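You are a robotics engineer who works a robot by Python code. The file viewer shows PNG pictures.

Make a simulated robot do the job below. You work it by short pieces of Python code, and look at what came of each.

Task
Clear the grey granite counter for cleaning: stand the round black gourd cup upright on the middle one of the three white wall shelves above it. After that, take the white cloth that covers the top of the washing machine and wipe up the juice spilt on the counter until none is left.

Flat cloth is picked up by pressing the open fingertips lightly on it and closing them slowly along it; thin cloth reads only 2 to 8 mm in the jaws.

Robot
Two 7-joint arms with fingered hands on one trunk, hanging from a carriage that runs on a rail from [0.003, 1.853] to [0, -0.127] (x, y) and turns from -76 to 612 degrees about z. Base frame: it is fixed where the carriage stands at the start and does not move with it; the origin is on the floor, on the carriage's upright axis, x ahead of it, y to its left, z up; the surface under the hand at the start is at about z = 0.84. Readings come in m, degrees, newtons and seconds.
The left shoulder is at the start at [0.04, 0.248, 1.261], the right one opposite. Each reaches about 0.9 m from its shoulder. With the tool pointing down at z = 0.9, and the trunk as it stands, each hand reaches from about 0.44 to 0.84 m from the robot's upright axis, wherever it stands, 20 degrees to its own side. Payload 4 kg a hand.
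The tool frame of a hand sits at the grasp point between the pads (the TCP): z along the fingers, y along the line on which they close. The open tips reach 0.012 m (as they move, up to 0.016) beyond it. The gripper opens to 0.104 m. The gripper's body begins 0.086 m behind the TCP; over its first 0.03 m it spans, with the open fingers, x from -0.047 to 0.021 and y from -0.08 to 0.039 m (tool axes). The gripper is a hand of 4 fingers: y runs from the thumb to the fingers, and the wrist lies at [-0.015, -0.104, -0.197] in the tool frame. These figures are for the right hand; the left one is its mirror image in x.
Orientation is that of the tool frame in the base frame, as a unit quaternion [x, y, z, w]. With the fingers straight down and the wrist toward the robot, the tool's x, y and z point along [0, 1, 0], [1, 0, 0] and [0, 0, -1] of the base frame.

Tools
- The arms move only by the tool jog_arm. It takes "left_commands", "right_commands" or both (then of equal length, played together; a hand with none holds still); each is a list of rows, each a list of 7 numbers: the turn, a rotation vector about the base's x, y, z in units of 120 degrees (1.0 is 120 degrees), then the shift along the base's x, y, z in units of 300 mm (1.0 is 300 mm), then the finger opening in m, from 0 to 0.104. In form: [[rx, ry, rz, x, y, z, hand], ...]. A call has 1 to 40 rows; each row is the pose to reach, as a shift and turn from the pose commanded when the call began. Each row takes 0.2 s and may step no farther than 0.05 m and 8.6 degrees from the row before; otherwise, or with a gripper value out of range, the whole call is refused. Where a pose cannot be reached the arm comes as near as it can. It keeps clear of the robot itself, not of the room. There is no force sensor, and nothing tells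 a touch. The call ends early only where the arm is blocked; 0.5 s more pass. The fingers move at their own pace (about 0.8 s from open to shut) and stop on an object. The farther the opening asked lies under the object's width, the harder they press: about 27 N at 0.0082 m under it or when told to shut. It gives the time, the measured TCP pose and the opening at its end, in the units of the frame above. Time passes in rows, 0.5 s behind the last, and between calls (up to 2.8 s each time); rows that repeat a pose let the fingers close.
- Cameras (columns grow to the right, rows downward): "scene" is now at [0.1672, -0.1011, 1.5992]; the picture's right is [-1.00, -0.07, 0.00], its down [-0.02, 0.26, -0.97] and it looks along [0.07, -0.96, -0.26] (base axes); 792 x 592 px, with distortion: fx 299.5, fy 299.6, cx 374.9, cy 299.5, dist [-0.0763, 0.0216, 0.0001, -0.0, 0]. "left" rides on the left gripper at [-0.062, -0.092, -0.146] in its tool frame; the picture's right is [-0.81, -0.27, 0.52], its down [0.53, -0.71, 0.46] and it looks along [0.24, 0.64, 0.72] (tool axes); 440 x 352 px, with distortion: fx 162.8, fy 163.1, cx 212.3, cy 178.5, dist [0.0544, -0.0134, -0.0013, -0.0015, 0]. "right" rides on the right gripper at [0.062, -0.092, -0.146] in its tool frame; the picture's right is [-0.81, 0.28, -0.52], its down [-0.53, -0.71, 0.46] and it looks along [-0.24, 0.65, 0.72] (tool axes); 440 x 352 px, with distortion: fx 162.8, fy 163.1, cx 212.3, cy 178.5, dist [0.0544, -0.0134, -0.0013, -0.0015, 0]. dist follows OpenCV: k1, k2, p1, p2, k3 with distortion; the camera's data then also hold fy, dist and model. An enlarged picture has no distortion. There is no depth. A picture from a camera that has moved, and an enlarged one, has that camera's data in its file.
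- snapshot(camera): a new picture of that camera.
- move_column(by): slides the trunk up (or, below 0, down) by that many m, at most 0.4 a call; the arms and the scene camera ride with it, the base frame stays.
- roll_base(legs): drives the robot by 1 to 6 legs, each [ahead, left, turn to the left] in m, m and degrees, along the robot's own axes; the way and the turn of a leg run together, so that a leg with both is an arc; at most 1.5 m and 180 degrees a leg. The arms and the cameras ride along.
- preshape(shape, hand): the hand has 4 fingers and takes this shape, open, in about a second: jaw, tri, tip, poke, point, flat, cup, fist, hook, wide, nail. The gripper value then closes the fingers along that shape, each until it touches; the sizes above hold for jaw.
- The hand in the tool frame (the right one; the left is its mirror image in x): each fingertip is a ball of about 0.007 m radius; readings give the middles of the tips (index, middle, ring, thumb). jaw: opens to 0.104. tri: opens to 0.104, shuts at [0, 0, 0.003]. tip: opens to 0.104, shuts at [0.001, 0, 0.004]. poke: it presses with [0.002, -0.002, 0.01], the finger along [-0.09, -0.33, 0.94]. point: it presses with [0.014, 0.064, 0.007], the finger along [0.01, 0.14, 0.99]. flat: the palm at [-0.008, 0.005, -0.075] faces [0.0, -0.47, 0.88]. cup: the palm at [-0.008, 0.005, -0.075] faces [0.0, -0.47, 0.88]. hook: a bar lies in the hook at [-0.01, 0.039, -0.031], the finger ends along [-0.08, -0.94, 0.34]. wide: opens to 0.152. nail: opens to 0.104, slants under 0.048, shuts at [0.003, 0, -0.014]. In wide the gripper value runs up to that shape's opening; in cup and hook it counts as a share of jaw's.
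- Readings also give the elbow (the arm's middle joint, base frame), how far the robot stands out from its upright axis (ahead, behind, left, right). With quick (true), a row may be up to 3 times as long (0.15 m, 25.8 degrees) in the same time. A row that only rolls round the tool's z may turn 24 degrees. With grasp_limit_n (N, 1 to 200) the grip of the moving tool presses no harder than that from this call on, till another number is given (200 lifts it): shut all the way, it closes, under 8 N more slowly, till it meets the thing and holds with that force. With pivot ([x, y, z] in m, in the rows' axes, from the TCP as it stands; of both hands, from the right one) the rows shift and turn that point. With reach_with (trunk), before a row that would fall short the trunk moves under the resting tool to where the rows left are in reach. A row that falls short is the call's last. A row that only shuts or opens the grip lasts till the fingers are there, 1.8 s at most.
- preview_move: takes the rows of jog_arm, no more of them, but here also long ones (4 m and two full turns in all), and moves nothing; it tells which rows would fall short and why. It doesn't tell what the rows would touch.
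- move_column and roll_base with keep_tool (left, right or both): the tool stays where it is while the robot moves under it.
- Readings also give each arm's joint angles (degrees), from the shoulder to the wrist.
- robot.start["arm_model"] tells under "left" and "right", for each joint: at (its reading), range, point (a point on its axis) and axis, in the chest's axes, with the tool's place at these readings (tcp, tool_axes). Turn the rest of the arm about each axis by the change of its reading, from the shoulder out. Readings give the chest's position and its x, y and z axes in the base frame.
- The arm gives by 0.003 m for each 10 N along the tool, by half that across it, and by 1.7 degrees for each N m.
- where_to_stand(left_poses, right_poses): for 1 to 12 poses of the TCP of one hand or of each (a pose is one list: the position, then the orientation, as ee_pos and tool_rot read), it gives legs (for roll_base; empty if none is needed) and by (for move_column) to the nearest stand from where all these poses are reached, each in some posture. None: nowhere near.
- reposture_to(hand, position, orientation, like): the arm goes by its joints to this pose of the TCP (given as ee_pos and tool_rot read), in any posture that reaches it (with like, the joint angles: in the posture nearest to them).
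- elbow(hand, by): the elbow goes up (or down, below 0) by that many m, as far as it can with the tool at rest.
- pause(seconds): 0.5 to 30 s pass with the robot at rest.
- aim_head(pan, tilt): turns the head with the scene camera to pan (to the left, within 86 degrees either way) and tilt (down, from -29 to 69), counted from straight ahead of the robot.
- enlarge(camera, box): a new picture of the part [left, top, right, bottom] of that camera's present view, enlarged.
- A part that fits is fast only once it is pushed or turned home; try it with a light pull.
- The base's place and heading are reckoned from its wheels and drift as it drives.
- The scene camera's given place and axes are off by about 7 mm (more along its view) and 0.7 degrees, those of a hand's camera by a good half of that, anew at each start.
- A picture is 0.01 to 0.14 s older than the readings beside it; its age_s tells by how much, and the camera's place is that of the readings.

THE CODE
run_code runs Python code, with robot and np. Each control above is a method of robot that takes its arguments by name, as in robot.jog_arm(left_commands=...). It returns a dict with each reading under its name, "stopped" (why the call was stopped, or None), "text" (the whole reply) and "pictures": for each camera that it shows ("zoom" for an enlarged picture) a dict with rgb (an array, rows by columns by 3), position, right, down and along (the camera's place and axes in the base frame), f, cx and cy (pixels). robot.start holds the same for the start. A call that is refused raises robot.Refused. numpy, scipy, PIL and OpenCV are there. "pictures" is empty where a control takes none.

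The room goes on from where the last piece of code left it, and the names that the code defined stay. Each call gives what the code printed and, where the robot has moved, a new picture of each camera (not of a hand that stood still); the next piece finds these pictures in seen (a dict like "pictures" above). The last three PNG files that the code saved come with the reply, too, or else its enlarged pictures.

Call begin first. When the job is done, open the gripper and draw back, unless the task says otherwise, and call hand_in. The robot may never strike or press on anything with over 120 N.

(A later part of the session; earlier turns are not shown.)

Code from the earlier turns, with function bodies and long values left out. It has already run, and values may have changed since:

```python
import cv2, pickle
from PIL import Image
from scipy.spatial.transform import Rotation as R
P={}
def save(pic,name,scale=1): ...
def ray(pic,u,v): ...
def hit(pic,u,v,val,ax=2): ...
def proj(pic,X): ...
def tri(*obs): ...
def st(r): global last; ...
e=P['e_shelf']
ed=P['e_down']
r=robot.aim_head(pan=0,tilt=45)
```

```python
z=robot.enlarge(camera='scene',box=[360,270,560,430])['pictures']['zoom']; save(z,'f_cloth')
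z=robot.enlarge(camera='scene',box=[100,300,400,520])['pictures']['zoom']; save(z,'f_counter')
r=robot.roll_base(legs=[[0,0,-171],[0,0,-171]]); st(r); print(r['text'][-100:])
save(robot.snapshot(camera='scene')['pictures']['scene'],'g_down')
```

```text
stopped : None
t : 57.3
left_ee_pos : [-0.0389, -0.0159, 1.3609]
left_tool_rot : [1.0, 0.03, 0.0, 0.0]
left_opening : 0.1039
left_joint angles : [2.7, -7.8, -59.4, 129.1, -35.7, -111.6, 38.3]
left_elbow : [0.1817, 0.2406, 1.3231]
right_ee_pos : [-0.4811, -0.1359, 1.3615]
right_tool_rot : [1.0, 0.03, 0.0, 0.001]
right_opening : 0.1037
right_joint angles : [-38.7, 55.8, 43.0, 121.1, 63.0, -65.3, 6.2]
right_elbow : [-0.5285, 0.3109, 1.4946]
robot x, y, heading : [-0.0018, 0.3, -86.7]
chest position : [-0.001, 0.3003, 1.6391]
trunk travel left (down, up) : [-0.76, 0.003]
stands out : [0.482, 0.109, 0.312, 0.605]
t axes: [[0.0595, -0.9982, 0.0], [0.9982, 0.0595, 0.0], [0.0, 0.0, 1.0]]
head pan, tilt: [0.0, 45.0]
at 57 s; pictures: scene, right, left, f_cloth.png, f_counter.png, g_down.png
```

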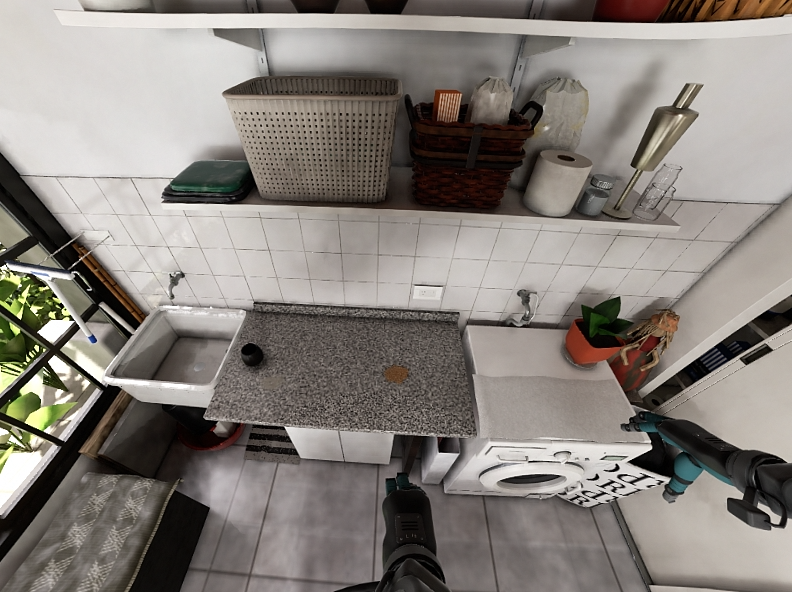

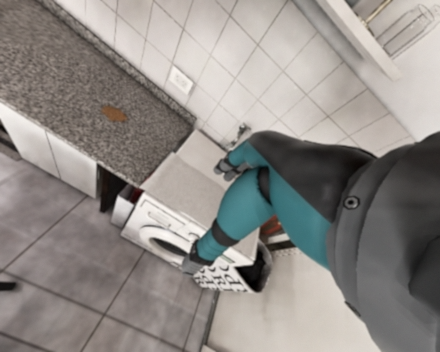

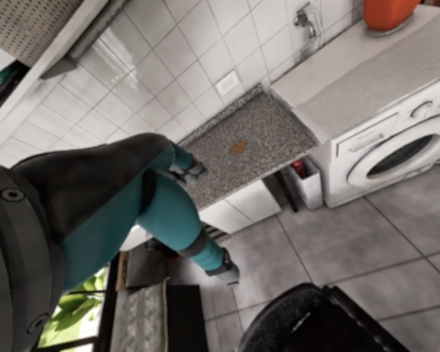

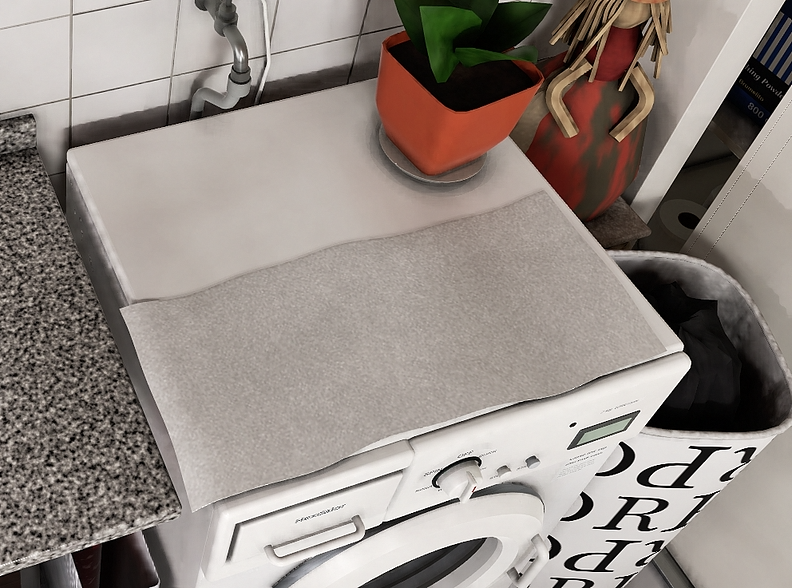

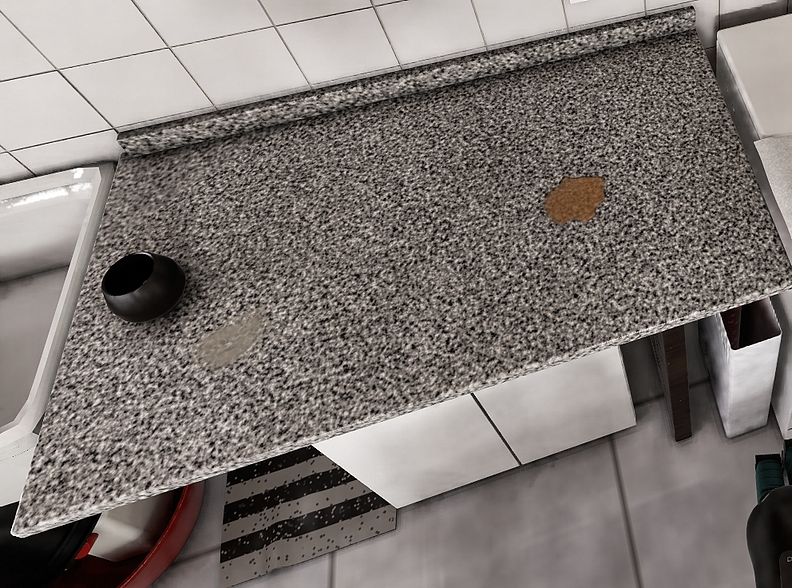

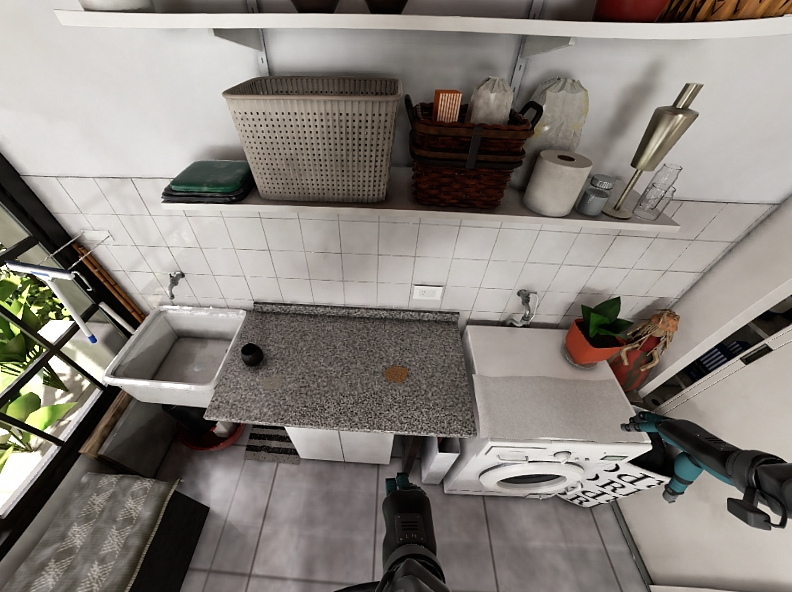

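```python
g=P['g_down']
uv=proj(g,[[0.586,-0.62,0.88]])[0];print(uv)
z=robot.enlarge(camera='scene',box=[int(uv[0]-60),int(uv[1]-40),int(uv[0]+60),int(uv[1]+50)])['pictures']['zoom']; save(z,'g_cup')
r=robot.move_column(by=-0.3)
r=robot.roll_base(legs=[[0.25,0,0]]); st(r)
r=robot.aim_head(pan=45,tilt=45)
s=robot.snapshot(camera='scene')['pictures']['scene'];P['h_down']=s
uv=proj(s,[[0.586,-0.62,0.88]])[0];print(uv)
z=robot.enlarge(camera='scene',box=[int(uv[0]-60),int(uv[1]-35),int(uv[0]+72),int(uv[1]+64)])['pictures']['zoom']; save(z,'h_cup')
```

```text
[248.8758 356.6776]
stopped : None
t : 63.6
left_ee_pos : [-0.0389, -0.2661, 1.061]
left_tool_rot : [1.0, 0.032, 0.001, 0.001]
left_opening : 0.1039
left_joint angles : [2.4, -7.5, -59.4, 129.0, -35.6, -111.2, 38.5]
left_elbow : [0.1831, -0.0064, 1.0241]
right_ee_pos : [-0.4789, -0.387, 1.0614]
right_tool_rot : [0.999, 0.033, 0.0, 0.0]
right_opening : 0.1037
right_joint angles : [-38.7, 55.7, 42.7, 121.0, 62.7, -65.1, 6.2]
right_elbow : [-0.528, 0.0659, 1.1982]
robot x, y, heading : [-0.0017, 0.0486, -86.3]
chest position : [-0.0004, 0.0504, 1.3417]
trunk travel left (down, up) : [-0.463, 0.3]
stands out : [0.483, 0.109, 0.312, 0.605]
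[375.5429 313.5929]
at 65 s; pictures: scene, right, left, g_cup.png, h_cup.png
```

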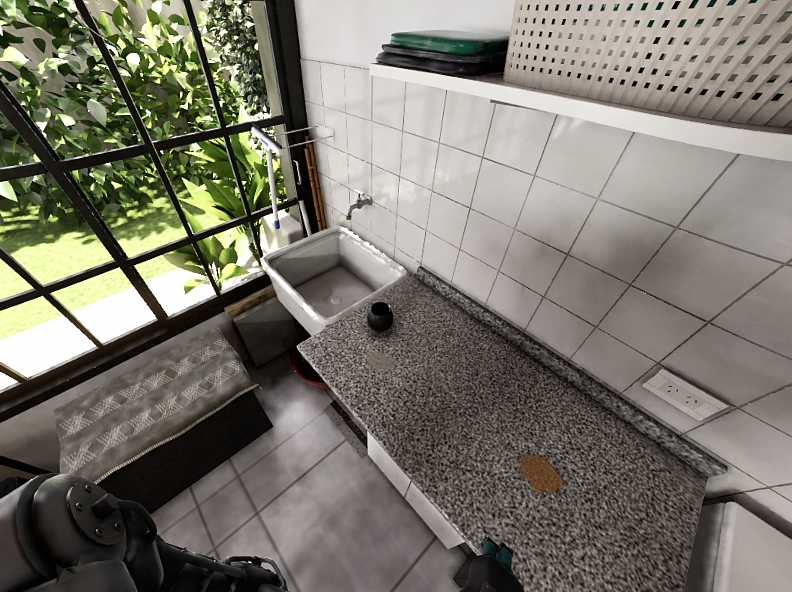

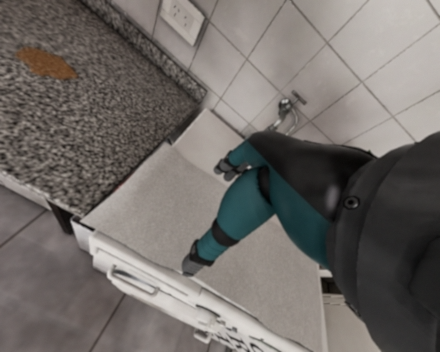

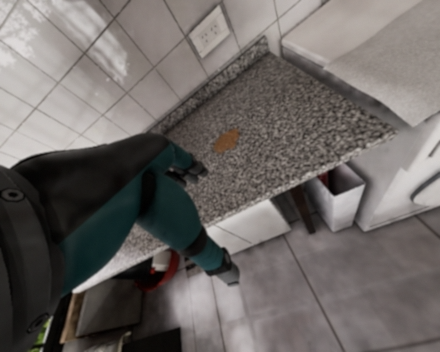

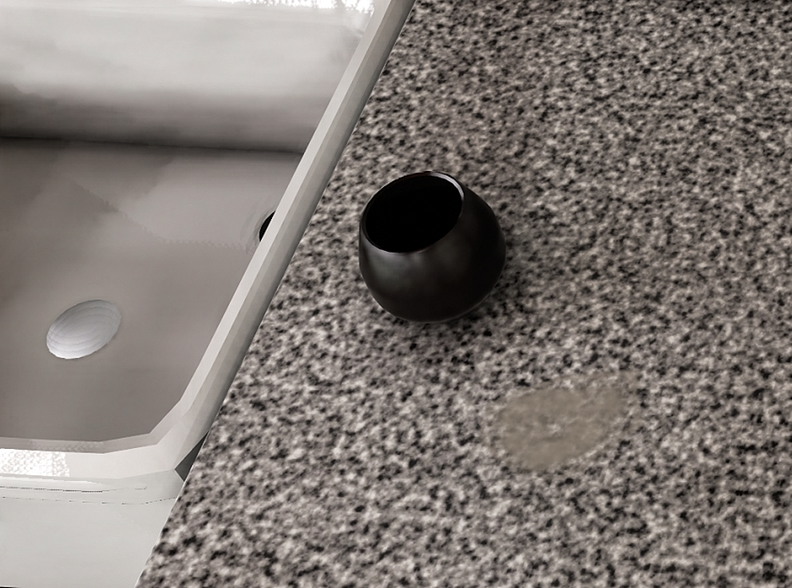

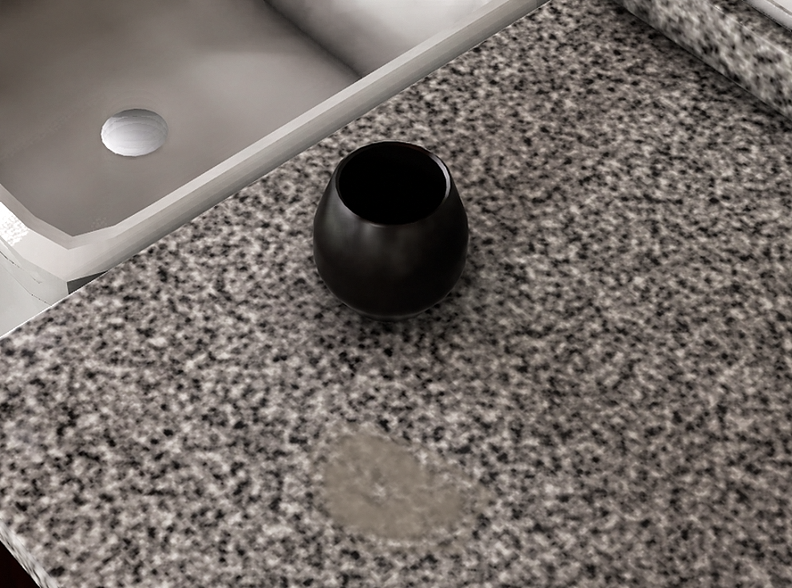

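```python
h=P['h_cup'];g=P['g_cup'];b=P['b_cup']
X,e=tri((h,393,183),(g,412,212),(b,412,147));print(X,e)
print(tri((h,393,183),(g,412,212)),tri((h,393,183),(b,412,147)))
for zz in (0.91,0.92,0.93):
    print(zz,hit(h,393,183,zz),hit(g,412,212,zz),hit(b,412,147,zz))
D=np.linalg.norm(X-h['position']);print('rim dia',(452-334)/h['f']*D,'body',(469-313)/h['f']*(D+0.03))
print('patch',tri((h,392,487),(g,560,422),(b,466,339)))
print('counter FL',tri((P['h_down'],297,347),(P['g_down'],203,417),(P['b_down'],281,356)))
print('juice',tri((P['h_down'],541,473),(P['g_down'],396,374),(P['b_down'],559,404),(seen['left'],227,141),(seen['right'],46,64)))
print('juice hand cams',tri((seen['left'],227,141),(seen['right'],46,64)))
P['h_left']=seen['left'];P['h_right']=seen['right']
AM=robot.start['arm_model']
def fk(hand,q,full=False):
    m=AM[hand];T=np.eye(4);pts=[]
    for i in range(7):
        p=np.array(m['point'][i]);a=np.array(m['axis'][i]);a=a/np.linalg.norm(a)
        pts.append(T[:3,:3]@p+T[:3,3])
        Ri=R.from_rotvec(a*np.radians(q[i]-m['at'][i])).as_matrix()
        Ti=np.eye(4);Ti[:3,:3]=Ri;Ti[:3,3]=p-Ri@p
        T=T@Ti
    pos=T[:3,:3]@np.array(m['tcp'])+T[:3,3]; rot=T[:3,:3]@np.array(m['tool_axes']).T
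    return (pos,rot,np.array(pts)) if full else (pos,rot)
def chest(r=None):
    r=r or last
    return np.array(r['chest position']),np.array(r['chest axes']).T
c,A=chest()
for hd in ('left','right'):
    p,ro=fk(hd,last[hd+'_joint angles']);print(c+A@p,last[hd+'_ee_pos'],R.from_matrix(A@ro).as_quat())
```

```text
[ 0.5703 -0.629   0.9154] [0.0045, 0.008, 0.0048]
(array([ 0.6079, -0.666 ,  0.8593]), [0.0048, 0.0048]) (array([ 0.5557, -0.6147,  0.9313]), [0.0004, 0.0004])
0.91 [ 0.5699 -0.628   0.91  ] [ 0.5824 -0.6372  0.91  ] [ 0.5682 -0.6336  0.91  ]
0.92 [ 0.563  -0.6216  0.92  ] [ 0.5768 -0.6304  0.92  ] [ 0.5625 -0.6249  0.92  ]
0.93 [ 0.5561 -0.6152  0.93  ] [ 0.5712 -0.6236  0.93  ] [ 0.5568 -0.6161  0.93  ]
rim dia 0.06582568208681837 body 0.0896783491783722
patch (array([ 0.4544, -0.5213,  0.852 ]), [0.004, 0.008, 0.004])
counter FL (array([ 0.6879, -0.3647,  0.8272]), [0.0069, 0.0096, 0.0034])
juice (array([-0.043 , -0.607 ,  0.8338]), [0.0056, 0.0095, 0.0054, 0.0107, 0.0045])
juice hand cams (array([-0.0536, -0.6014,  0.8458]), [0.001, 0.001])
[-0.0398 -0.2652  1.0617] [-0.0389, -0.2661, 1.061] [ 0.9995  0.0313  0.0002 -0.0003]
[-0.4805 -0.3872  1.0623] [-0.4789, -0.387, 1.0614] [ 0.9995  0.0314 -0.0007  0.0009]
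at 65 s; pictures: none, as the robot has not moved
```

```python
from scipy.optimize import least_squares
def ik(hand,pos,rot,c,A,q0=None,n=25,seed=0):
    p=A.T@(np.array(pos)-c); Rt=A.T@rot
    rg=np.array(AM[hand]['range']);lo=rg[:,0]+2;hi=rg[:,1]-2;mid=rg.mean(1)
    rng=np.random.default_rng(seed);sols=[]
    ref=np.array(q0,float) if q0 is not None else np.array([20,30,0,80,0,0,0.])
    for k in range(n):
        x0=np.clip(ref if k==0 else rng.uniform(lo,hi),lo+.1,hi-.1)
        def f(q):
            a,b=fk(hand,q)
            return np.r_[(a-p)*1000,R.from_matrix(b@Rt.T).as_rotvec()*300,(q-ref)*0.005]
        s=least_squares(f,x0,bounds=(lo,hi),max_nfev=60)
        e=np.linalg.norm(s.fun[:6])
        if e<2: sols.append((np.linalg.norm(s.x-ref),s.x))
    sols.sort(key=lambda t:t[0]);return [s[1] for s in sols]
def Az(hd): return R.from_euler('z',hd,degrees=True).as_matrix()
def side(yaw,pitch,hand='left'):
    ps,ph=np.radians(yaw),np.radians(pitch)
    z=np.array([np.cos(ph)*np.cos(ps),np.cos(ph)*np.sin(ps),-np.sin(ph)]);y=np.array([-np.sin(ps),np.cos(ps),0])
    if hand=='right': y=-y
    return np.stack([np.cross(y,z),y,z],1)
def show(hand,q,c,A):
    p,ro,pts=fk(hand,q,True);print(np.round(q,0),'elbow',np.round(c+A@pts[3],3),'wrist',np.round(c+A@pts[5],3))
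for hd,yy,zz in [(-70,-0.03,1.25),(-80,-0.03,1.25)]:
    c=np.array([0,yy,zz]);A=Az(hd)
    for yaw in (-85,-100):
        s=ik('left',[0.565,-0.622,0.885],side(yaw,25),c,A,n=4)
        print(hd,yaw,len(s)); 
        if s: show('left',s[0],c,A)
for hd,yy,zz in [(-90,-0.08,1.635),(-110,-0.08,1.635),(-125,-0.08,1.635)]:
    c=np.array([0,yy,zz]);A=Az(hd)
    for yaw in (-110,-125):
        s=ik('left',[-0.15,-0.73,1.985],side(yaw,25),c,A,n=4)
        print(hd,yaw,len(s)); 
        if s: show('left',s[0],c,A)
```

```text
-70 -85 3
[ 30. -21.  36.  72. -36. -17.  77.] elbow [ 0.214 -0.183  0.995] wrist [ 0.445 -0.447  0.955]
-70 -100 3
[ 25.  -7.  24.  72.   8. -24.  49.] elbow [ 0.275 -0.145  0.969] wrist [ 0.494 -0.422  0.955]
-80 -85 3
[ 29. -21.  48.  83. -19. -19.  58.] elbow [ 0.187 -0.208  0.987] wrist [ 0.445 -0.447  0.955]
-80 -100 4
[ 19.  -5.  34.  82.  12. -28.  46.] elbow [ 0.262 -0.156  0.951] wrist [ 0.494 -0.422  0.955]
-90 -110 0
-90 -125 0
-110 -110 3
[ 115.  -21.  -14.   34.  -36. -102.  112.] elbow [ 0.015 -0.405  1.788] wrist [-0.185 -0.52   2.055]
-110 -125 3
[105. -21.  -4.  54. -37. -99.  96.] elbow [ 0.011 -0.428  1.744] wrist [-0.129 -0.518  2.055]
-125 -110 3
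[ 102.  -15.   -3.   60.  -61. -107.   94.] elbow [-0.06  -0.453  1.732] wrist [-0.185 -0.52   2.055]
-125 -125 3
[  99.  -14.    1.   72.  -51. -104.   83.] elbow [-0.059 -0.462  1.714] wrist [-0.129 -0.518  2.055]
at 65 s; pictures: none, as the robot has not moved
```

```python
CMD={}
def pose(hand,r=None):
    r=r or last
    return np.array(r[hand+'_ee_pos'],float),R.from_quat(r[hand+'_tool_rot']).as_matrix()
GRIP={'left':0.104,'right':0.104}
def rows_for(p0,R0,way,g0,step=0.03,astep=6.0):
    # way: list of (pos, rot or None, grip or None, [n rows])
    rows=[];pa,Ra,ga=p0,R0,g0
    for w in way:
        pb=np.array(w[0],float) if w[0] is not None else pa
        Rb=w[1] if len(w)>1 and w[1] is not None else Ra
        gb=w[2] if len(w)>2 and w[2] is not None else ga
        rv=R.from_matrix(Rb@Ra.T).as_rotvec()
        n=max(1,int(np.ceil(np.linalg.norm(pb-pa)/step-1e-6)),int(np.ceil(np.degrees(np.linalg.norm(rv))/astep-1e-6)))
        if len(w)>3: n=max(n,w[3])
        for i in range(1,n+1):
            t=i/n;p=pa+(pb-pa)*t;Rr=R.from_rotvec(rv*t).as_matrix()@Ra
            rows.append(list(np.degrees(R.from_matrix(Rr@R0.T).as_rotvec())/120)+list((p-p0)/0.3)+[ga+(gb-ga)*t])
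        pa,Ra,ga=pb,Rb,gb
    return [[float(x) for x in r] for r in rows],(pa,Ra,ga)
def go(hand,way,step=0.03,astep=6.0,preview=False,usecmd=True,**kw):
    global last
    p0,R0=CMD[hand] if (usecmd and hand in CMD) else pose(hand)
    rows,(pa,Ra,ga)=rows_for(p0,R0,way,GRIP[hand],step,astep)
    if preview:
        return robot.preview_move(**{hand+'_commands':rows})['text']
    r=robot.jog_arm(**{hand+'_commands':rows},**kw);last=r;GRIP[hand]=ga
    p,Rr=pose(hand)
    if r['stopped'] or 'short' in r['text']: CMD.pop(hand,None); print('!!',r['stopped'],r['text'][-400:])
    else: CMD[hand]=(pa,Ra)
    print(hand,'rows',len(rows),'pos',p,'err',np.round(p-pa,4),'rot err',np.round(np.degrees(R.from_matrix(Rr@Ra.T).as_rotvec()),1),'open',r[hand+'_opening'],'q',r[hand+'_joint angles'],'elbow',r[hand+'_elbow'],'chest z',r['chest position'][2])
    return r
def base(legs,**kw):
    global last
    last=robot.roll_base(legs=legs,**kw);CMD.clear();print('base',last['stopped'],last['robot x, y, heading'],last['chest position'],last['text'].split('\n')[-1])
def col(by,**kw):
    global last
    last=robot.move_column(by=by,**kw);CMD.clear();print('col',last['stopped'],last['chest position'],last['trunk travel left (down, up)'])
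def goto(y,hd,**kw):
    x0,y0,h0=last['robot x, y, heading'];y0=last['chest position'][1]
    d=Az(h0).T@np.array([0,y-y0,0]);legs=[]
    if abs(y-y0)>0.005: legs.append([float(d[0]),float(d[1]),0])
    dh=(hd-h0+180)%360-180
    if abs(dh)>0.5: legs.append([0,0,float(dh)])
    if legs: base(legs,**kw)
def repost(hand,pos,rot,like=None):
    global last
    kw={} if like is None else {'like':[float(x) for x in like]}
    last=robot.reposture_to(hand=hand,position=[float(x) for x in pos],orientation=[float(x) for x in R.from_matrix(rot).as_quat()],**kw);CMD.pop(hand,None)
    print(hand,last['stopped'],last[hand+'_ee_pos'],last[hand+'_joint angles'],last[hand+'_elbow'],last['chest position'])
def snap(cam,name):
    s=robot.snapshot(camera=cam)['pictures'][cam];P[name]=s;return s
def zoom(cam,X,name,w=132):
    s=snap(cam,name+'_full');uv=proj(s,[X])[0];H,W=s['rgb'].shape[:2];h=w*H/W
    l=int(np.clip(uv[0]-w/2,0,W-w));t=int(np.clip(uv[1]-h/2,0,H-h-1))
    z=robot.enlarge(camera=cam,box=[l,t,int(l+w),int(t+h)])['pictures']['zoom'];save(z,name);return z
def look(X):
    c,A=chest();d=A.T@(np.array(X)-c)-np.array([0.16,0,0.33])
    robot.aim_head(pan=float(np.clip(np.degrees(np.arctan2(d[1],d[0])),-85,85)),tilt=float(np.clip(np.degrees(np.arctan2(-d[2],np.hypot(d[0],d[1]))),-28,68)))
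p,Rr=pose('right')
go('right',[(p+[0.03,0.06,0.05],)])
goto(-0.03,-80)
c,A=chest()
Rg=side(-97,25); cup=np.array([0.565,-0.622,0.885]); ap=np.array([Rg[0,2],Rg[1,2],0]);ap/=np.linalg.norm(ap)
pre=cup-0.17*ap+[0,0,0.14]
s=ik('left',pre,Rg,c,A,q0=[10,10,20,100,10,-30,40],n=4);show('left',s[0],c,A)
repost('left',pre,Rg,s[0])
last=robot.preshape(shape='wide',hand='left');GRIP['left']=0.152;print(last['left_opening'],last['left_fingertips'])
```

```text
right rows 3 pos [-0.4495 -0.3293  1.1114] err [-0.0006 -0.0023  0.    ] rot err [-0.1 -0.   0. ] open 0.1037 q [-43.0, 47.3, 55.2, 135.0, 65.1, -76.0, 7.4] elbow [-0.5074, 0.1016, 1.1811] chest z 1.3417
base None [-0.0021, -0.0312, -79.8] [-0.0007, -0.0274, 1.3413] head pan, tilt: [45.0, 45.0]
[ -5.  -2.  36. 113.  21. -40.  54.] elbow [ 0.255 -0.02   1.015] wrist [ 0.505 -0.257  1.095]
left None [0.5858, -0.4518, 1.0253] [-12.8, 10.4, 28.2, 113.3, 14.4, -35.7, 75.9] [0.3162, 0.0313, 1.026] [-0.0011, -0.0274, 1.3413]
0.1502 [[-0.0062, 0.0817, -0.0141], [0.0112, 0.0796, -0.0113], [0.0274, 0.0796, -0.0127], [-0.002, -0.0823, -0.0146]]
at 72 s; pictures: scene, right, left
```

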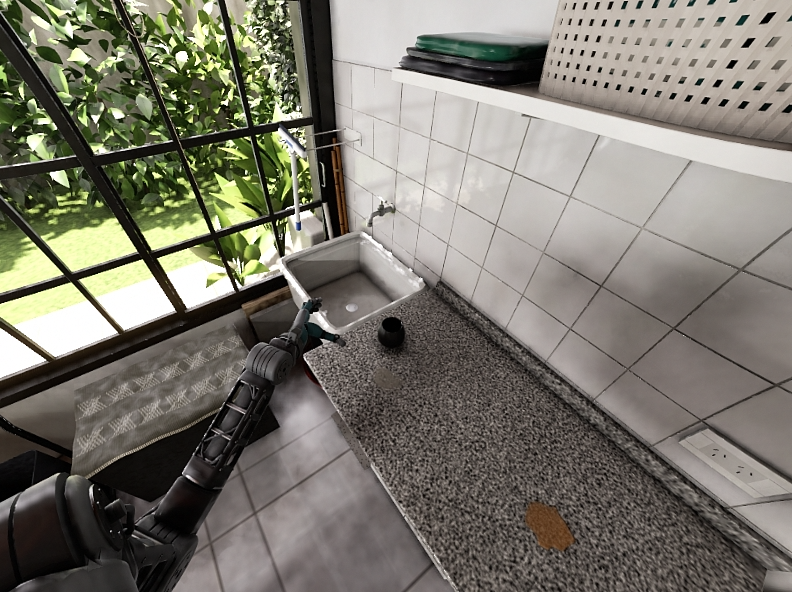

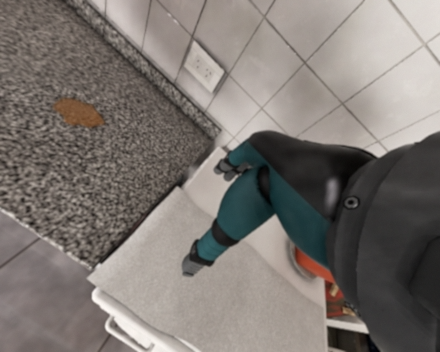

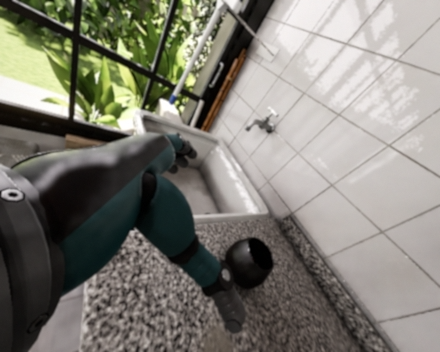

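```python
zoom('left',[0.565,-0.622,0.87],'i_l1',w=150)
col(-0.08)
pre2=cup-0.15*ap+[0,0,0.045]
go('left',[(pre2,)])
zoom('left',[0.565,-0.622,0.87],'i_l2',w=150)
zoom('scene',[0.565,-0.58,0.87],'i_s',w=150)
```

```text
col None [-0.0002, -0.0277, 1.2613] [-0.383, 0.38]
left rows 1 pos [ 0.5809 -0.4724  0.9295] err [-0.0024  0.0007 -0.0005] rot err [0. 0. 0.] open 0.1517 q [-11.2, 11.6, 24.8, 109.6, 9.7, -33.4, 80.4] elbow [0.3246, 0.0238, 0.9464] chest z 1.2613
at 74 s; pictures: scene, right, left, i_l1.png, i_l2.png, i_s.png
```

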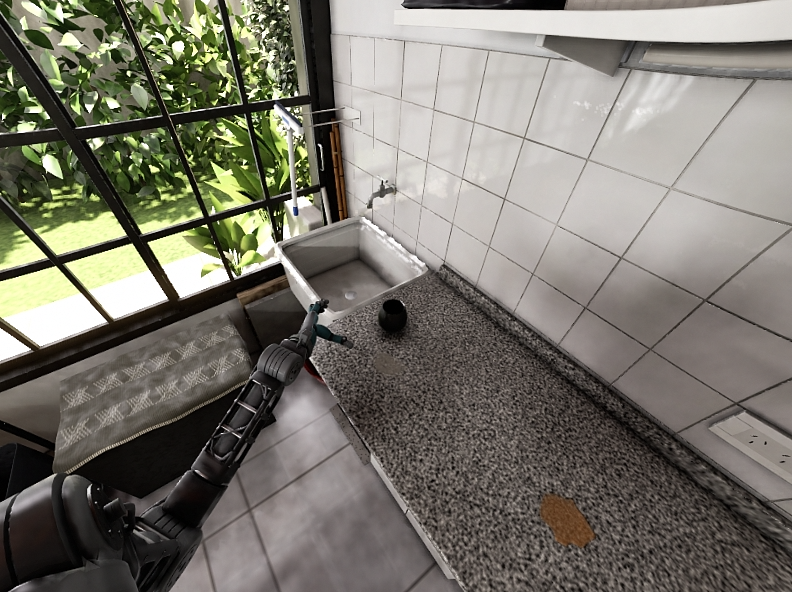

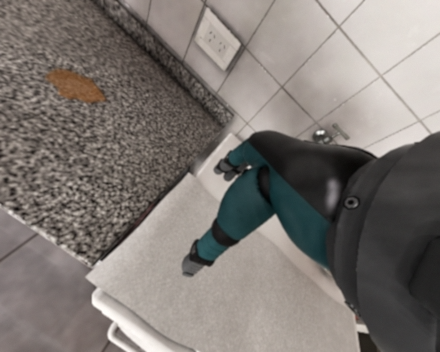

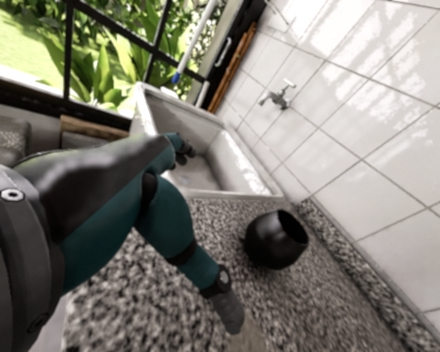

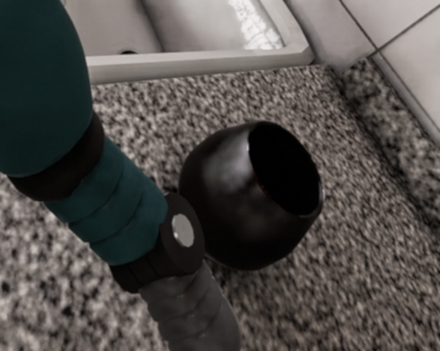

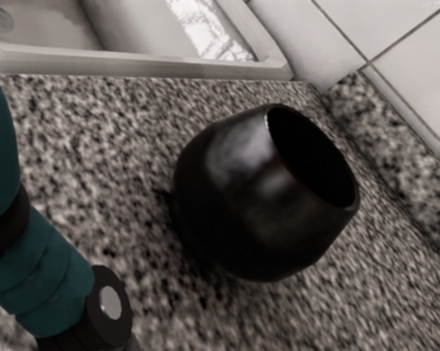

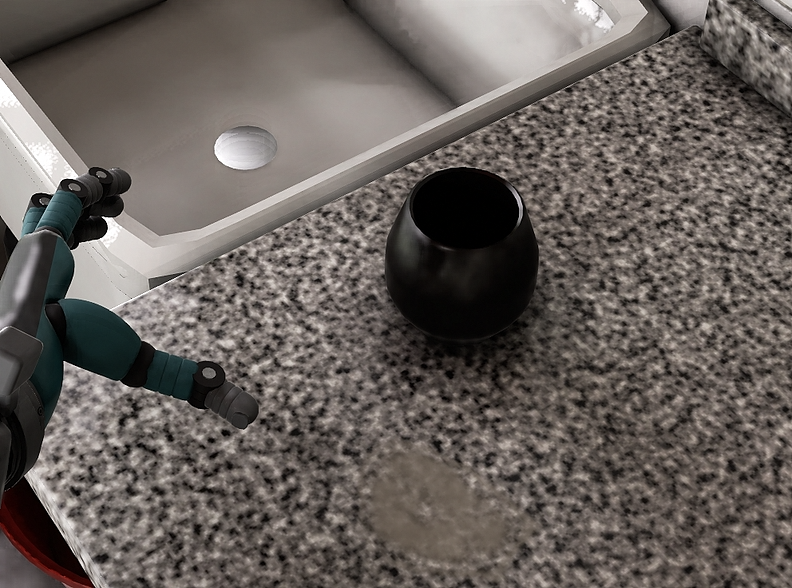

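```python
l1,l2,s_=P['i_l1'],P['i_l2'],P['i_s']
print('rim',tri((l1,287,170),(l2,313,157)),tri((l1,287,170),(l2,313,157),(s_,467,208)))
print('corner',tri((l1,328,66),(l2,312,83)),tri((l1,328,66),(l2,312,83),(s_,697,27)))
p,Rr=pose('left');tips=np.array(last['left_fingertips'])@Rr.T+p
print('tips proj',proj(s_,tips))
def ortho(pic,x0,x1,y0,y1,z,res=0.001):
    xs=np.arange(x1,x0,-res);ys=np.arange(y0,y1,res)
    Xg,Yg=np.meshgrid(xs,ys);pts=np.stack([Xg.ravel(),Yg.ravel(),np.full(Xg.size,z)],1)
    uv=proj(pic,pts).astype(np.float32).reshape(Xg.shape+(2,))
    return cv2.remap(np.asarray(pic['rgb']).astype(np.uint8),uv[...,0],uv[...,1],cv2.INTER_LINEAR)
def gray(im,s=1.0):
    g=cv2.cvtColor(im,cv2.COLOR_RGB2GRAY).astype(np.float32);return cv2.GaussianBlur(g,(0,0),s)-cv2.GaussianBlur(g,(0,0),8)
def sweep(a,b,box,zs,m=0.015):
    for z in zs:
        A_=gray(ortho(a,*box,z));B_=gray(ortho(b,box[0]-m,box[1]+m,box[2]-m,box[3]+m,z))
        res=cv2.matchTemplate(B_,A_,cv2.TM_CCOEFF_NORMED);_,mx,_,loc=cv2.minMaxLoc(res)
        print(round(z,3),round(mx,2),np.array(loc)-round(m*1000))
sweep(l1,l2,(0.62,0.67,-0.66,-0.59),np.arange(0.825,0.856,0.005))
print()
sweep(l2,s_,(0.62,0.67,-0.64,-0.56),np.arange(0.825,0.856,0.005))
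Image.fromarray(np.hstack([ortho(q,0.4,0.72,-0.8,-0.45,0.84) for q in (l1,l2,s_)])).save('o.png')
```

```text
rim (array([ 0.5486, -0.6275,  0.9239]), [0.0, 0.0]) (array([ 0.5473, -0.612 ,  0.9339]), [0.0014, 0.0031, 0.0026])
corner (array([ 0.6605, -0.9121,  0.8448]), [0.0008, 0.0008]) (array([ 0.6585, -0.9031,  0.8491]), [0.0005, 0.0016, 0.0012])
tips proj [[137.4564 181.31  ]
 [129.5885 205.4306]
 [112.9601 229.5393]
 [262.6701 409.0803]]
0.825 0.96 [-2 -4]
0.83 0.97 [-1 -3]
0.835 0.97 [ 0 -1]
0.84 0.96 [1 0]
0.845 0.97 [2 2]
0.85 0.92 [3 4]
0.855 0.87 [4 6]

0.825 0.74 [-10  15]
0.83 0.86 [-9 13]
0.835 0.9 [-8 10]
0.84 0.91 [-8  7]
0.845 0.91 [-7  4]
0.85 0.86 [-7  0]
0.855 0.74 [-6 -4]
at 74 s; pictures: o.png
```

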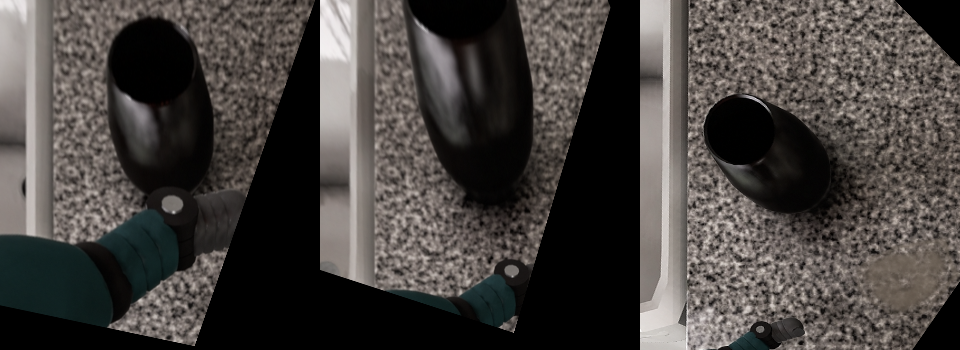

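```python
print(tri((l1,287,170),(l2,313,157),(s_,485,207)))
def overlay(pic,cxy,prof,z0,sc=2,sh=(0,0)):
    im=np.asarray(pic['rgb']).astype(np.float32)/255
    im=(np.clip(im,0,1)**0.55*255).astype(np.uint8)
    im=cv2.resize(im,None,fx=sc,fy=sc,interpolation=cv2.INTER_CUBIC).copy()
    t=np.linspace(0,2*np.pi,80)
    for h_,r_ in prof:
        pts=np.stack([cxy[0]+r_*np.cos(t),cxy[1]+r_*np.sin(t),np.full_like(t,z0+h_)],1)
        uv=((proj(pic,pts)+sh+0.5)*sc-0.5).round().astype(np.int32)
        for q in uv: cv2.circle(im,tuple(int(a) for a in q),1,(0,255,0),-1)
    return im
prof=[(0,0.024),(0.035,0.044),(0.087,0.032)]
Image.fromarray(np.hstack([overlay(l1,(0.549,-0.623),prof,0.839)[100:650,250:750],overlay(l2,(0.549,-0.623),prof,0.839)[100:650,250:800],overlay(s_,(0.549,-0.623),prof,0.839,sh=(-18,1))[250:800,700:1150]])).save('o.png')
```

```text
(array([ 0.549 , -0.6254,  0.926 ]), [0.0007, 0.0013, 0.002])
at 74 s; pictures: o.png
```

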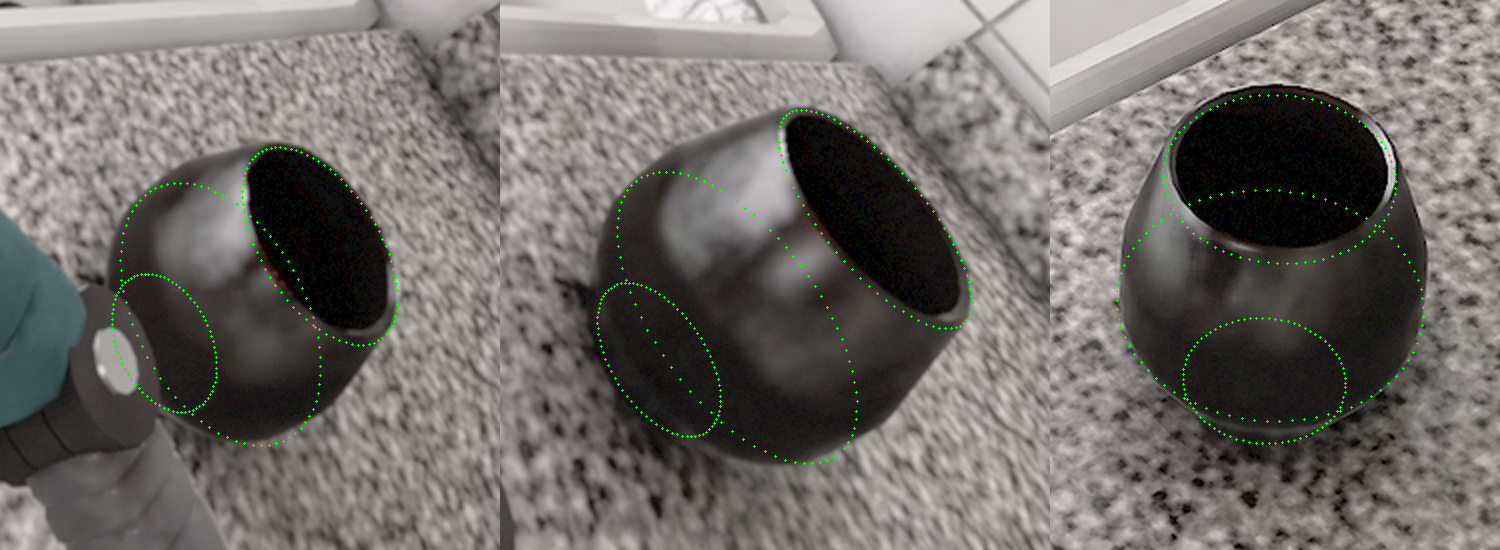

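```python
cup=np.array([0.549,-0.625,0.883])
print(go('left',[(cup-0.11*ap+[0,0,0.03],),(cup+0.002*ap,)],step=0.015,preview=True))
go('left',[(cup-0.11*ap+[0,0,0.03],),(cup-0.03*ap+[0,0,0.005],),(cup+0.003*ap,None,None,4),(None,None,0.125,3)],step=0.015)
print(last['left_fingertips'])
zoom('scene',[0.549,-0.6,0.88],'j_s',w=150)
zoom('left',[0.549,-0.625,0.88],'j_l',w=240)
```

```text
every row is in reach
left fingertips at the last pose, as now bent (base frame): [[0.632, -0.626, 0.894], [0.632, -0.62, 0.878], [0.635, -0.609, 0.864], [0.466, -0.602, 0.889]]
left rows 17 pos [ 0.5471 -0.6281  0.8831] err [-0.0015 -0.0001  0.0001] rot err [0. 0. 0.] open 0.1258 q [11.7, 11.7, 8.8, 80.7, -16.7, -26.7, 102.3] elbow [0.3381, -0.1025, 0.9569] chest z 1.2612
[[-0.0068, 0.0687, -0.0028], [0.0119, 0.0701, -0.0031], [0.0276, 0.069, -0.006], [-0.0001, -0.0697, -0.0038]]
at 80 s; pictures: scene, left, j_s.png, j_l.png
```

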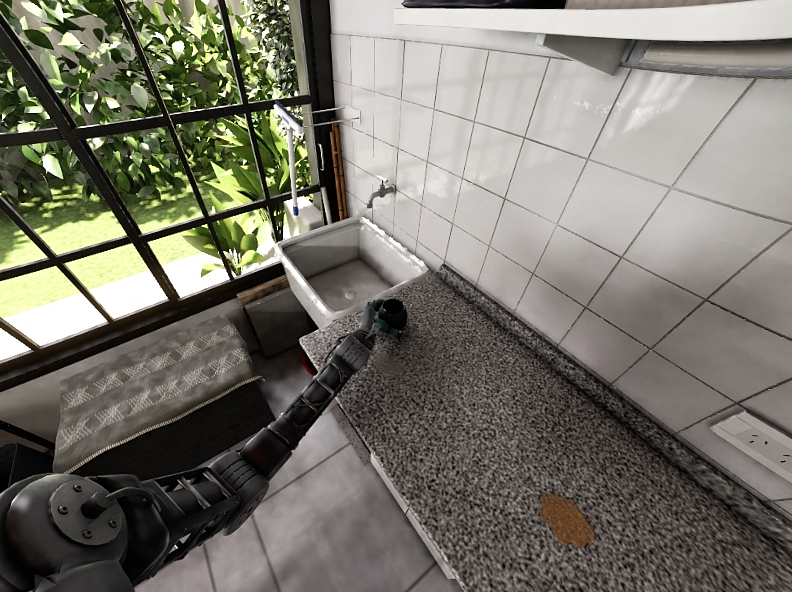

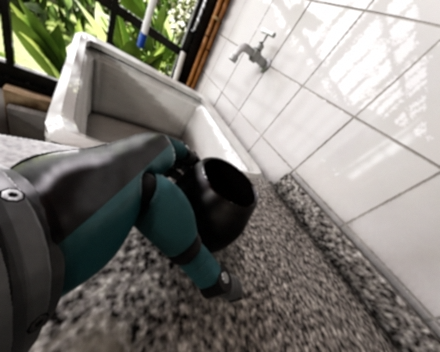

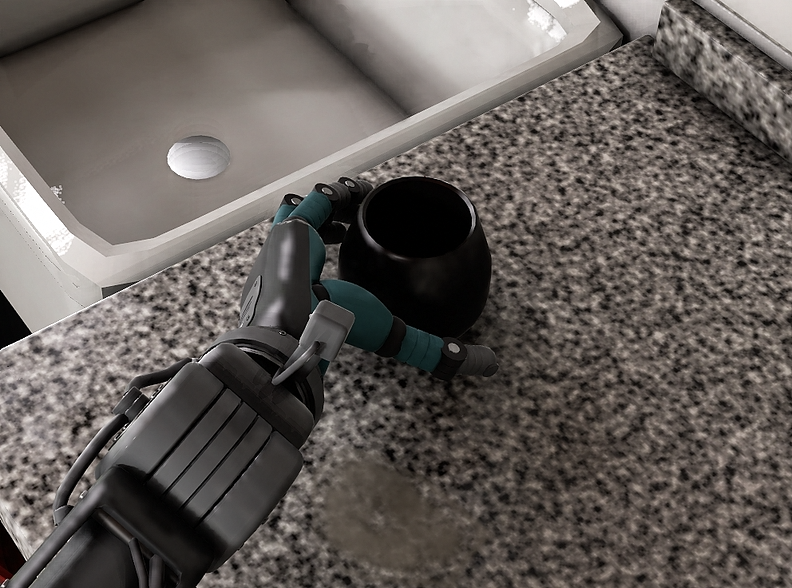

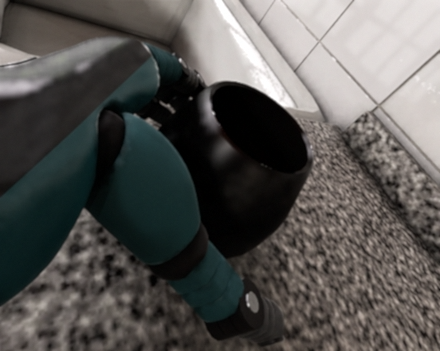

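```python
print(proj(P['j_l'],[[0.549,-0.625,0.926]]), hit(P['j_l'],257,128,0.926))
go('left',[(cup+0.004*ap+[0.001,0,0],None,0.11,2),(None,None,0.095,3),(None,None,0.06,7),(None,None,0.06,3)],grasp_limit_n=14)
print(last['left_fingertips'])
zoom('scene',[0.549,-0.6,0.88],'k_s',w=150)
zoom('left',[0.549,-0.625,0.88],'k_l',w=240)
```

```text
[[263.8333 127.0546]] [ 0.5477 -0.6192  0.926 ]
left rows 15 pos [ 0.5486 -0.6274  0.8821] err [-0.0009  0.0016 -0.0009] rot err [-0.1  0.1 -0. ] open 0.0891 q [11.8, 11.9, 8.8, 80.5, -16.4, -26.6, 102.3] elbow [0.3373, -0.104, 0.9583] chest z 1.2612
[[-0.0066, 0.0502, 0.0039], [0.011, 0.05, 0.0038], [0.0271, 0.0468, -0.0002], [-0.0005, -0.0461, 0.0056]]
at 86 s; pictures: scene, left, k_s.png, k_l.png
```

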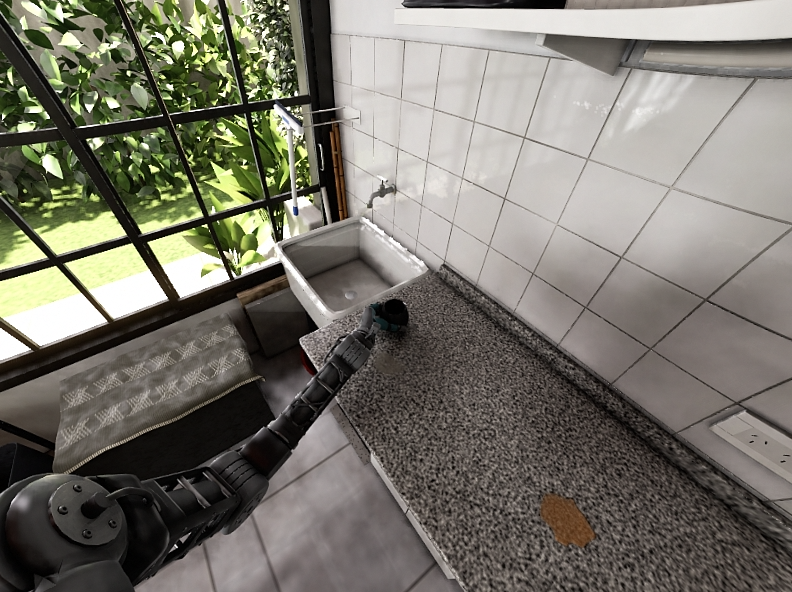

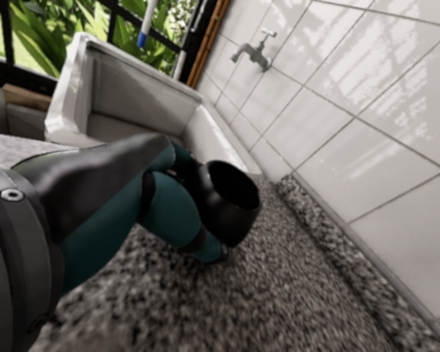

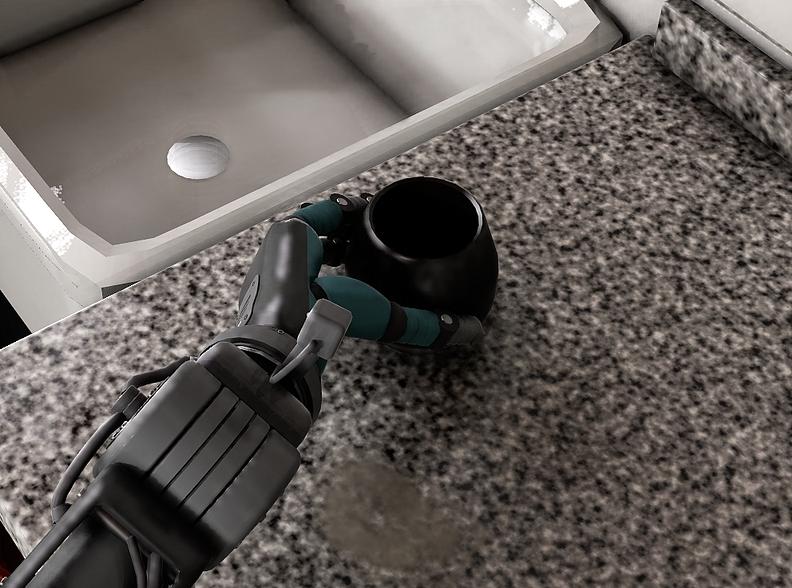

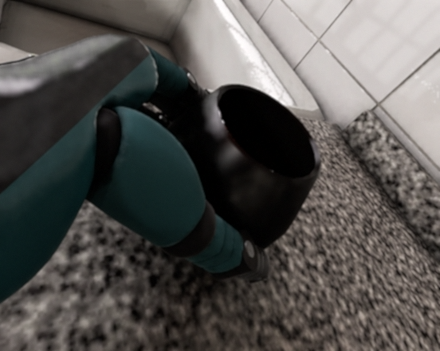

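```python
p,_=CMD['left']; grasp_z=last['left_ee_pos'][2]
go('left',[(p+[0,0,0.02],None,None,4),(p+[0,0,0.08],None,None,4)])
print(last['left_fingertips'])
p,_=pose('left')
zoom('scene',p,'l_s',w=150)
zoom('left',p,'l_l',w=240)
```

```text
left rows 8 pos [ 0.5486 -0.6264  0.9621] err [-0.0009  0.0026 -0.0009] rot err [0.1 0.1 0. ] open 0.0892 q [12.4, 16.9, 6.4, 91.8, -9.9, -39.2, 100.4] elbow [0.3641, -0.0989, 0.9654] chest z 1.2611
[[-0.006, 0.0501, 0.0048], [0.011, 0.05, 0.0038], [0.0271, 0.0468, -0.0002], [-0.0005, -0.0461, 0.0056]]
at 88 s; pictures: scene, left, l_s.png, l_l.png
```

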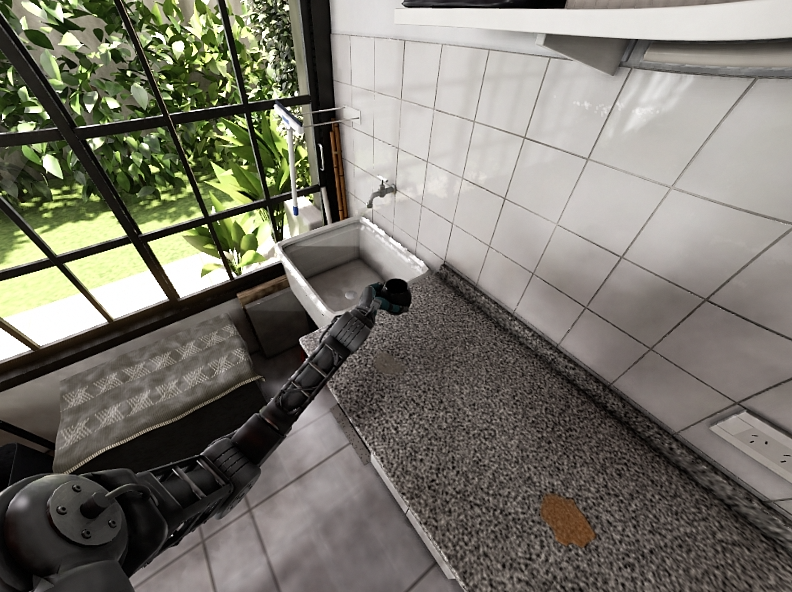

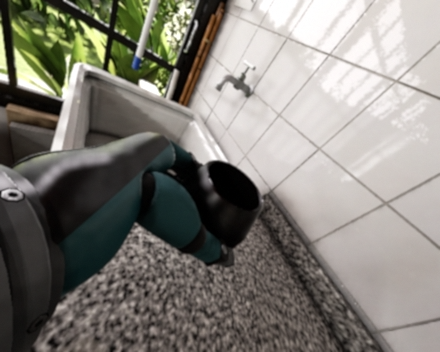

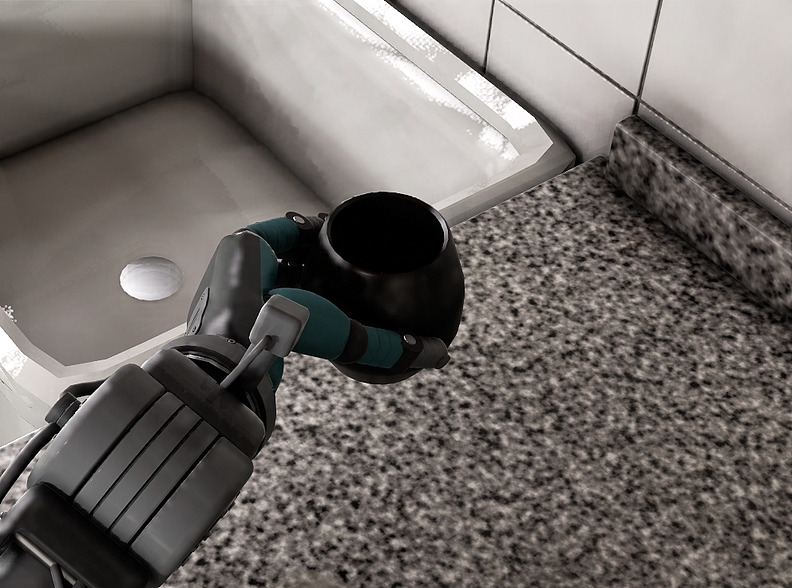

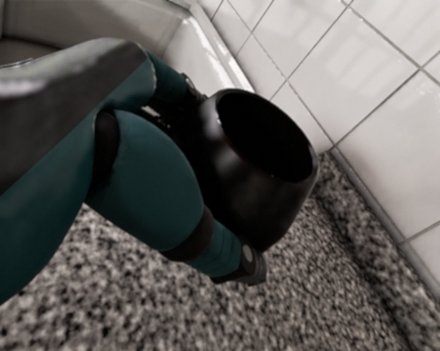

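```python
p,_=CMD['left']
go('left',[(p+[-0.03,0.05,0.06],None,None,5)])
goto(0.25,-80)
col(0.375)
c,A=chest();hd=last['robot x, y, heading'][2]
p,Rr=pose('left');print(p,A.T@(p-c),last['left_opening'])
tgt=c+A@np.array([0.62,0.35,0.39]);midp=c+A@np.array([0.68,0.37,0.05])
way=[(midp,side(hd,25)),(tgt,side(hd+15,25))]
print(go('left',way,step=0.022,preview=True))
s=ik('left',tgt,side(hd+15,25),c,A,q0=last['left_joint angles'],n=3);show('left',s[0],c,A)
robot.aim_head(pan=20,tilt=25)
```

```text
left rows 5 pos [ 0.5179 -0.5799  1.0214] err [-0.0016 -0.0009 -0.0016] rot err [0. 0. 0.] open 0.0571 q [5.8, 17.6, 8.0, 109.9, -7.4, -51.1, 98.9] elbow [0.3632, -0.0677, 0.9585] chest z 1.2612
base None [-0.0023, 0.2538, -79.8] [0.0006, 0.2525, 1.2615] head pan, tilt: [45.0, 45.0]
col None [-0.0004, 0.2526, 1.6347] [-0.758, 0.005]
[ 0.5187 -0.2992  1.3971] [ 0.635   0.4132 -0.2376] 0.0596
every row is in reach
left fingertips at the last pose, as now bent (base frame): [[0.49, -0.286, 2.028], [0.487, -0.279, 2.013], [0.483, -0.27, 2.0], [0.42, -0.315, 2.023]]
[ 109.    1.  -12.   54.  -42. -106.   94.] elbow [ 0.305 -0.034  1.771] wrist [ 0.281 -0.173  2.094]
at 98 s; pictures: scene, right, left
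```

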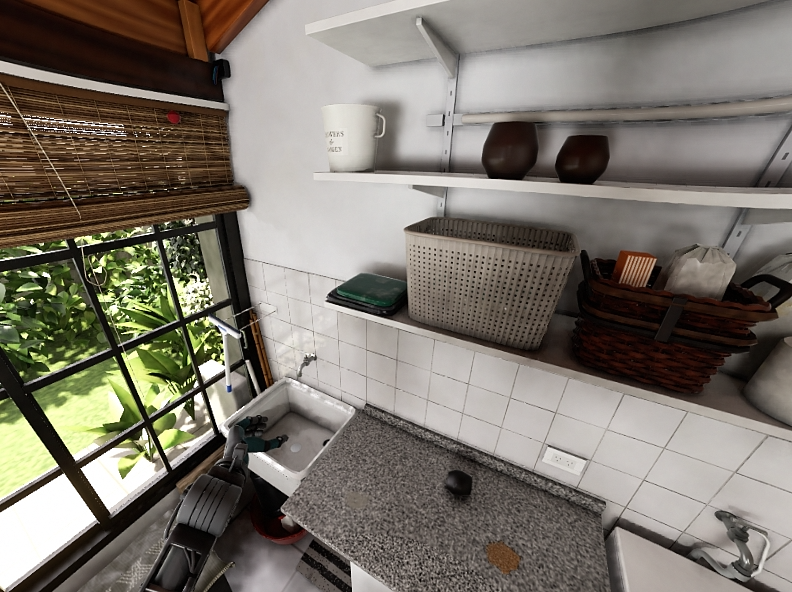

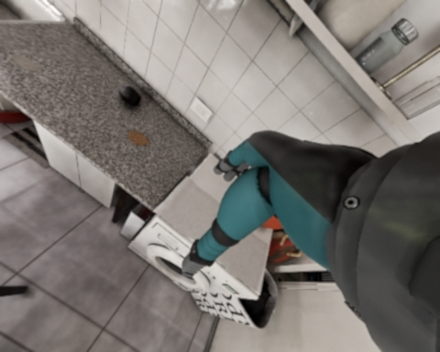

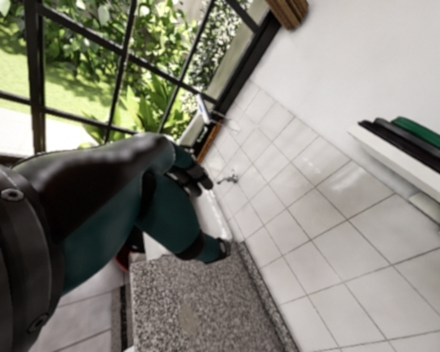

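```python
s=snap('scene','m_full');X=hit(s,458,484,0.883);print(X)
look(X)
zoom('scene',X,'m_1',w=132)
last=robot.pause(seconds=3)
zoom('scene',X,'m_2',w=132)
```

```text
[ 0.1555 -0.7366  0.883 ]
at 102 s; pictures: scene, m_1.png, m_2.png
```

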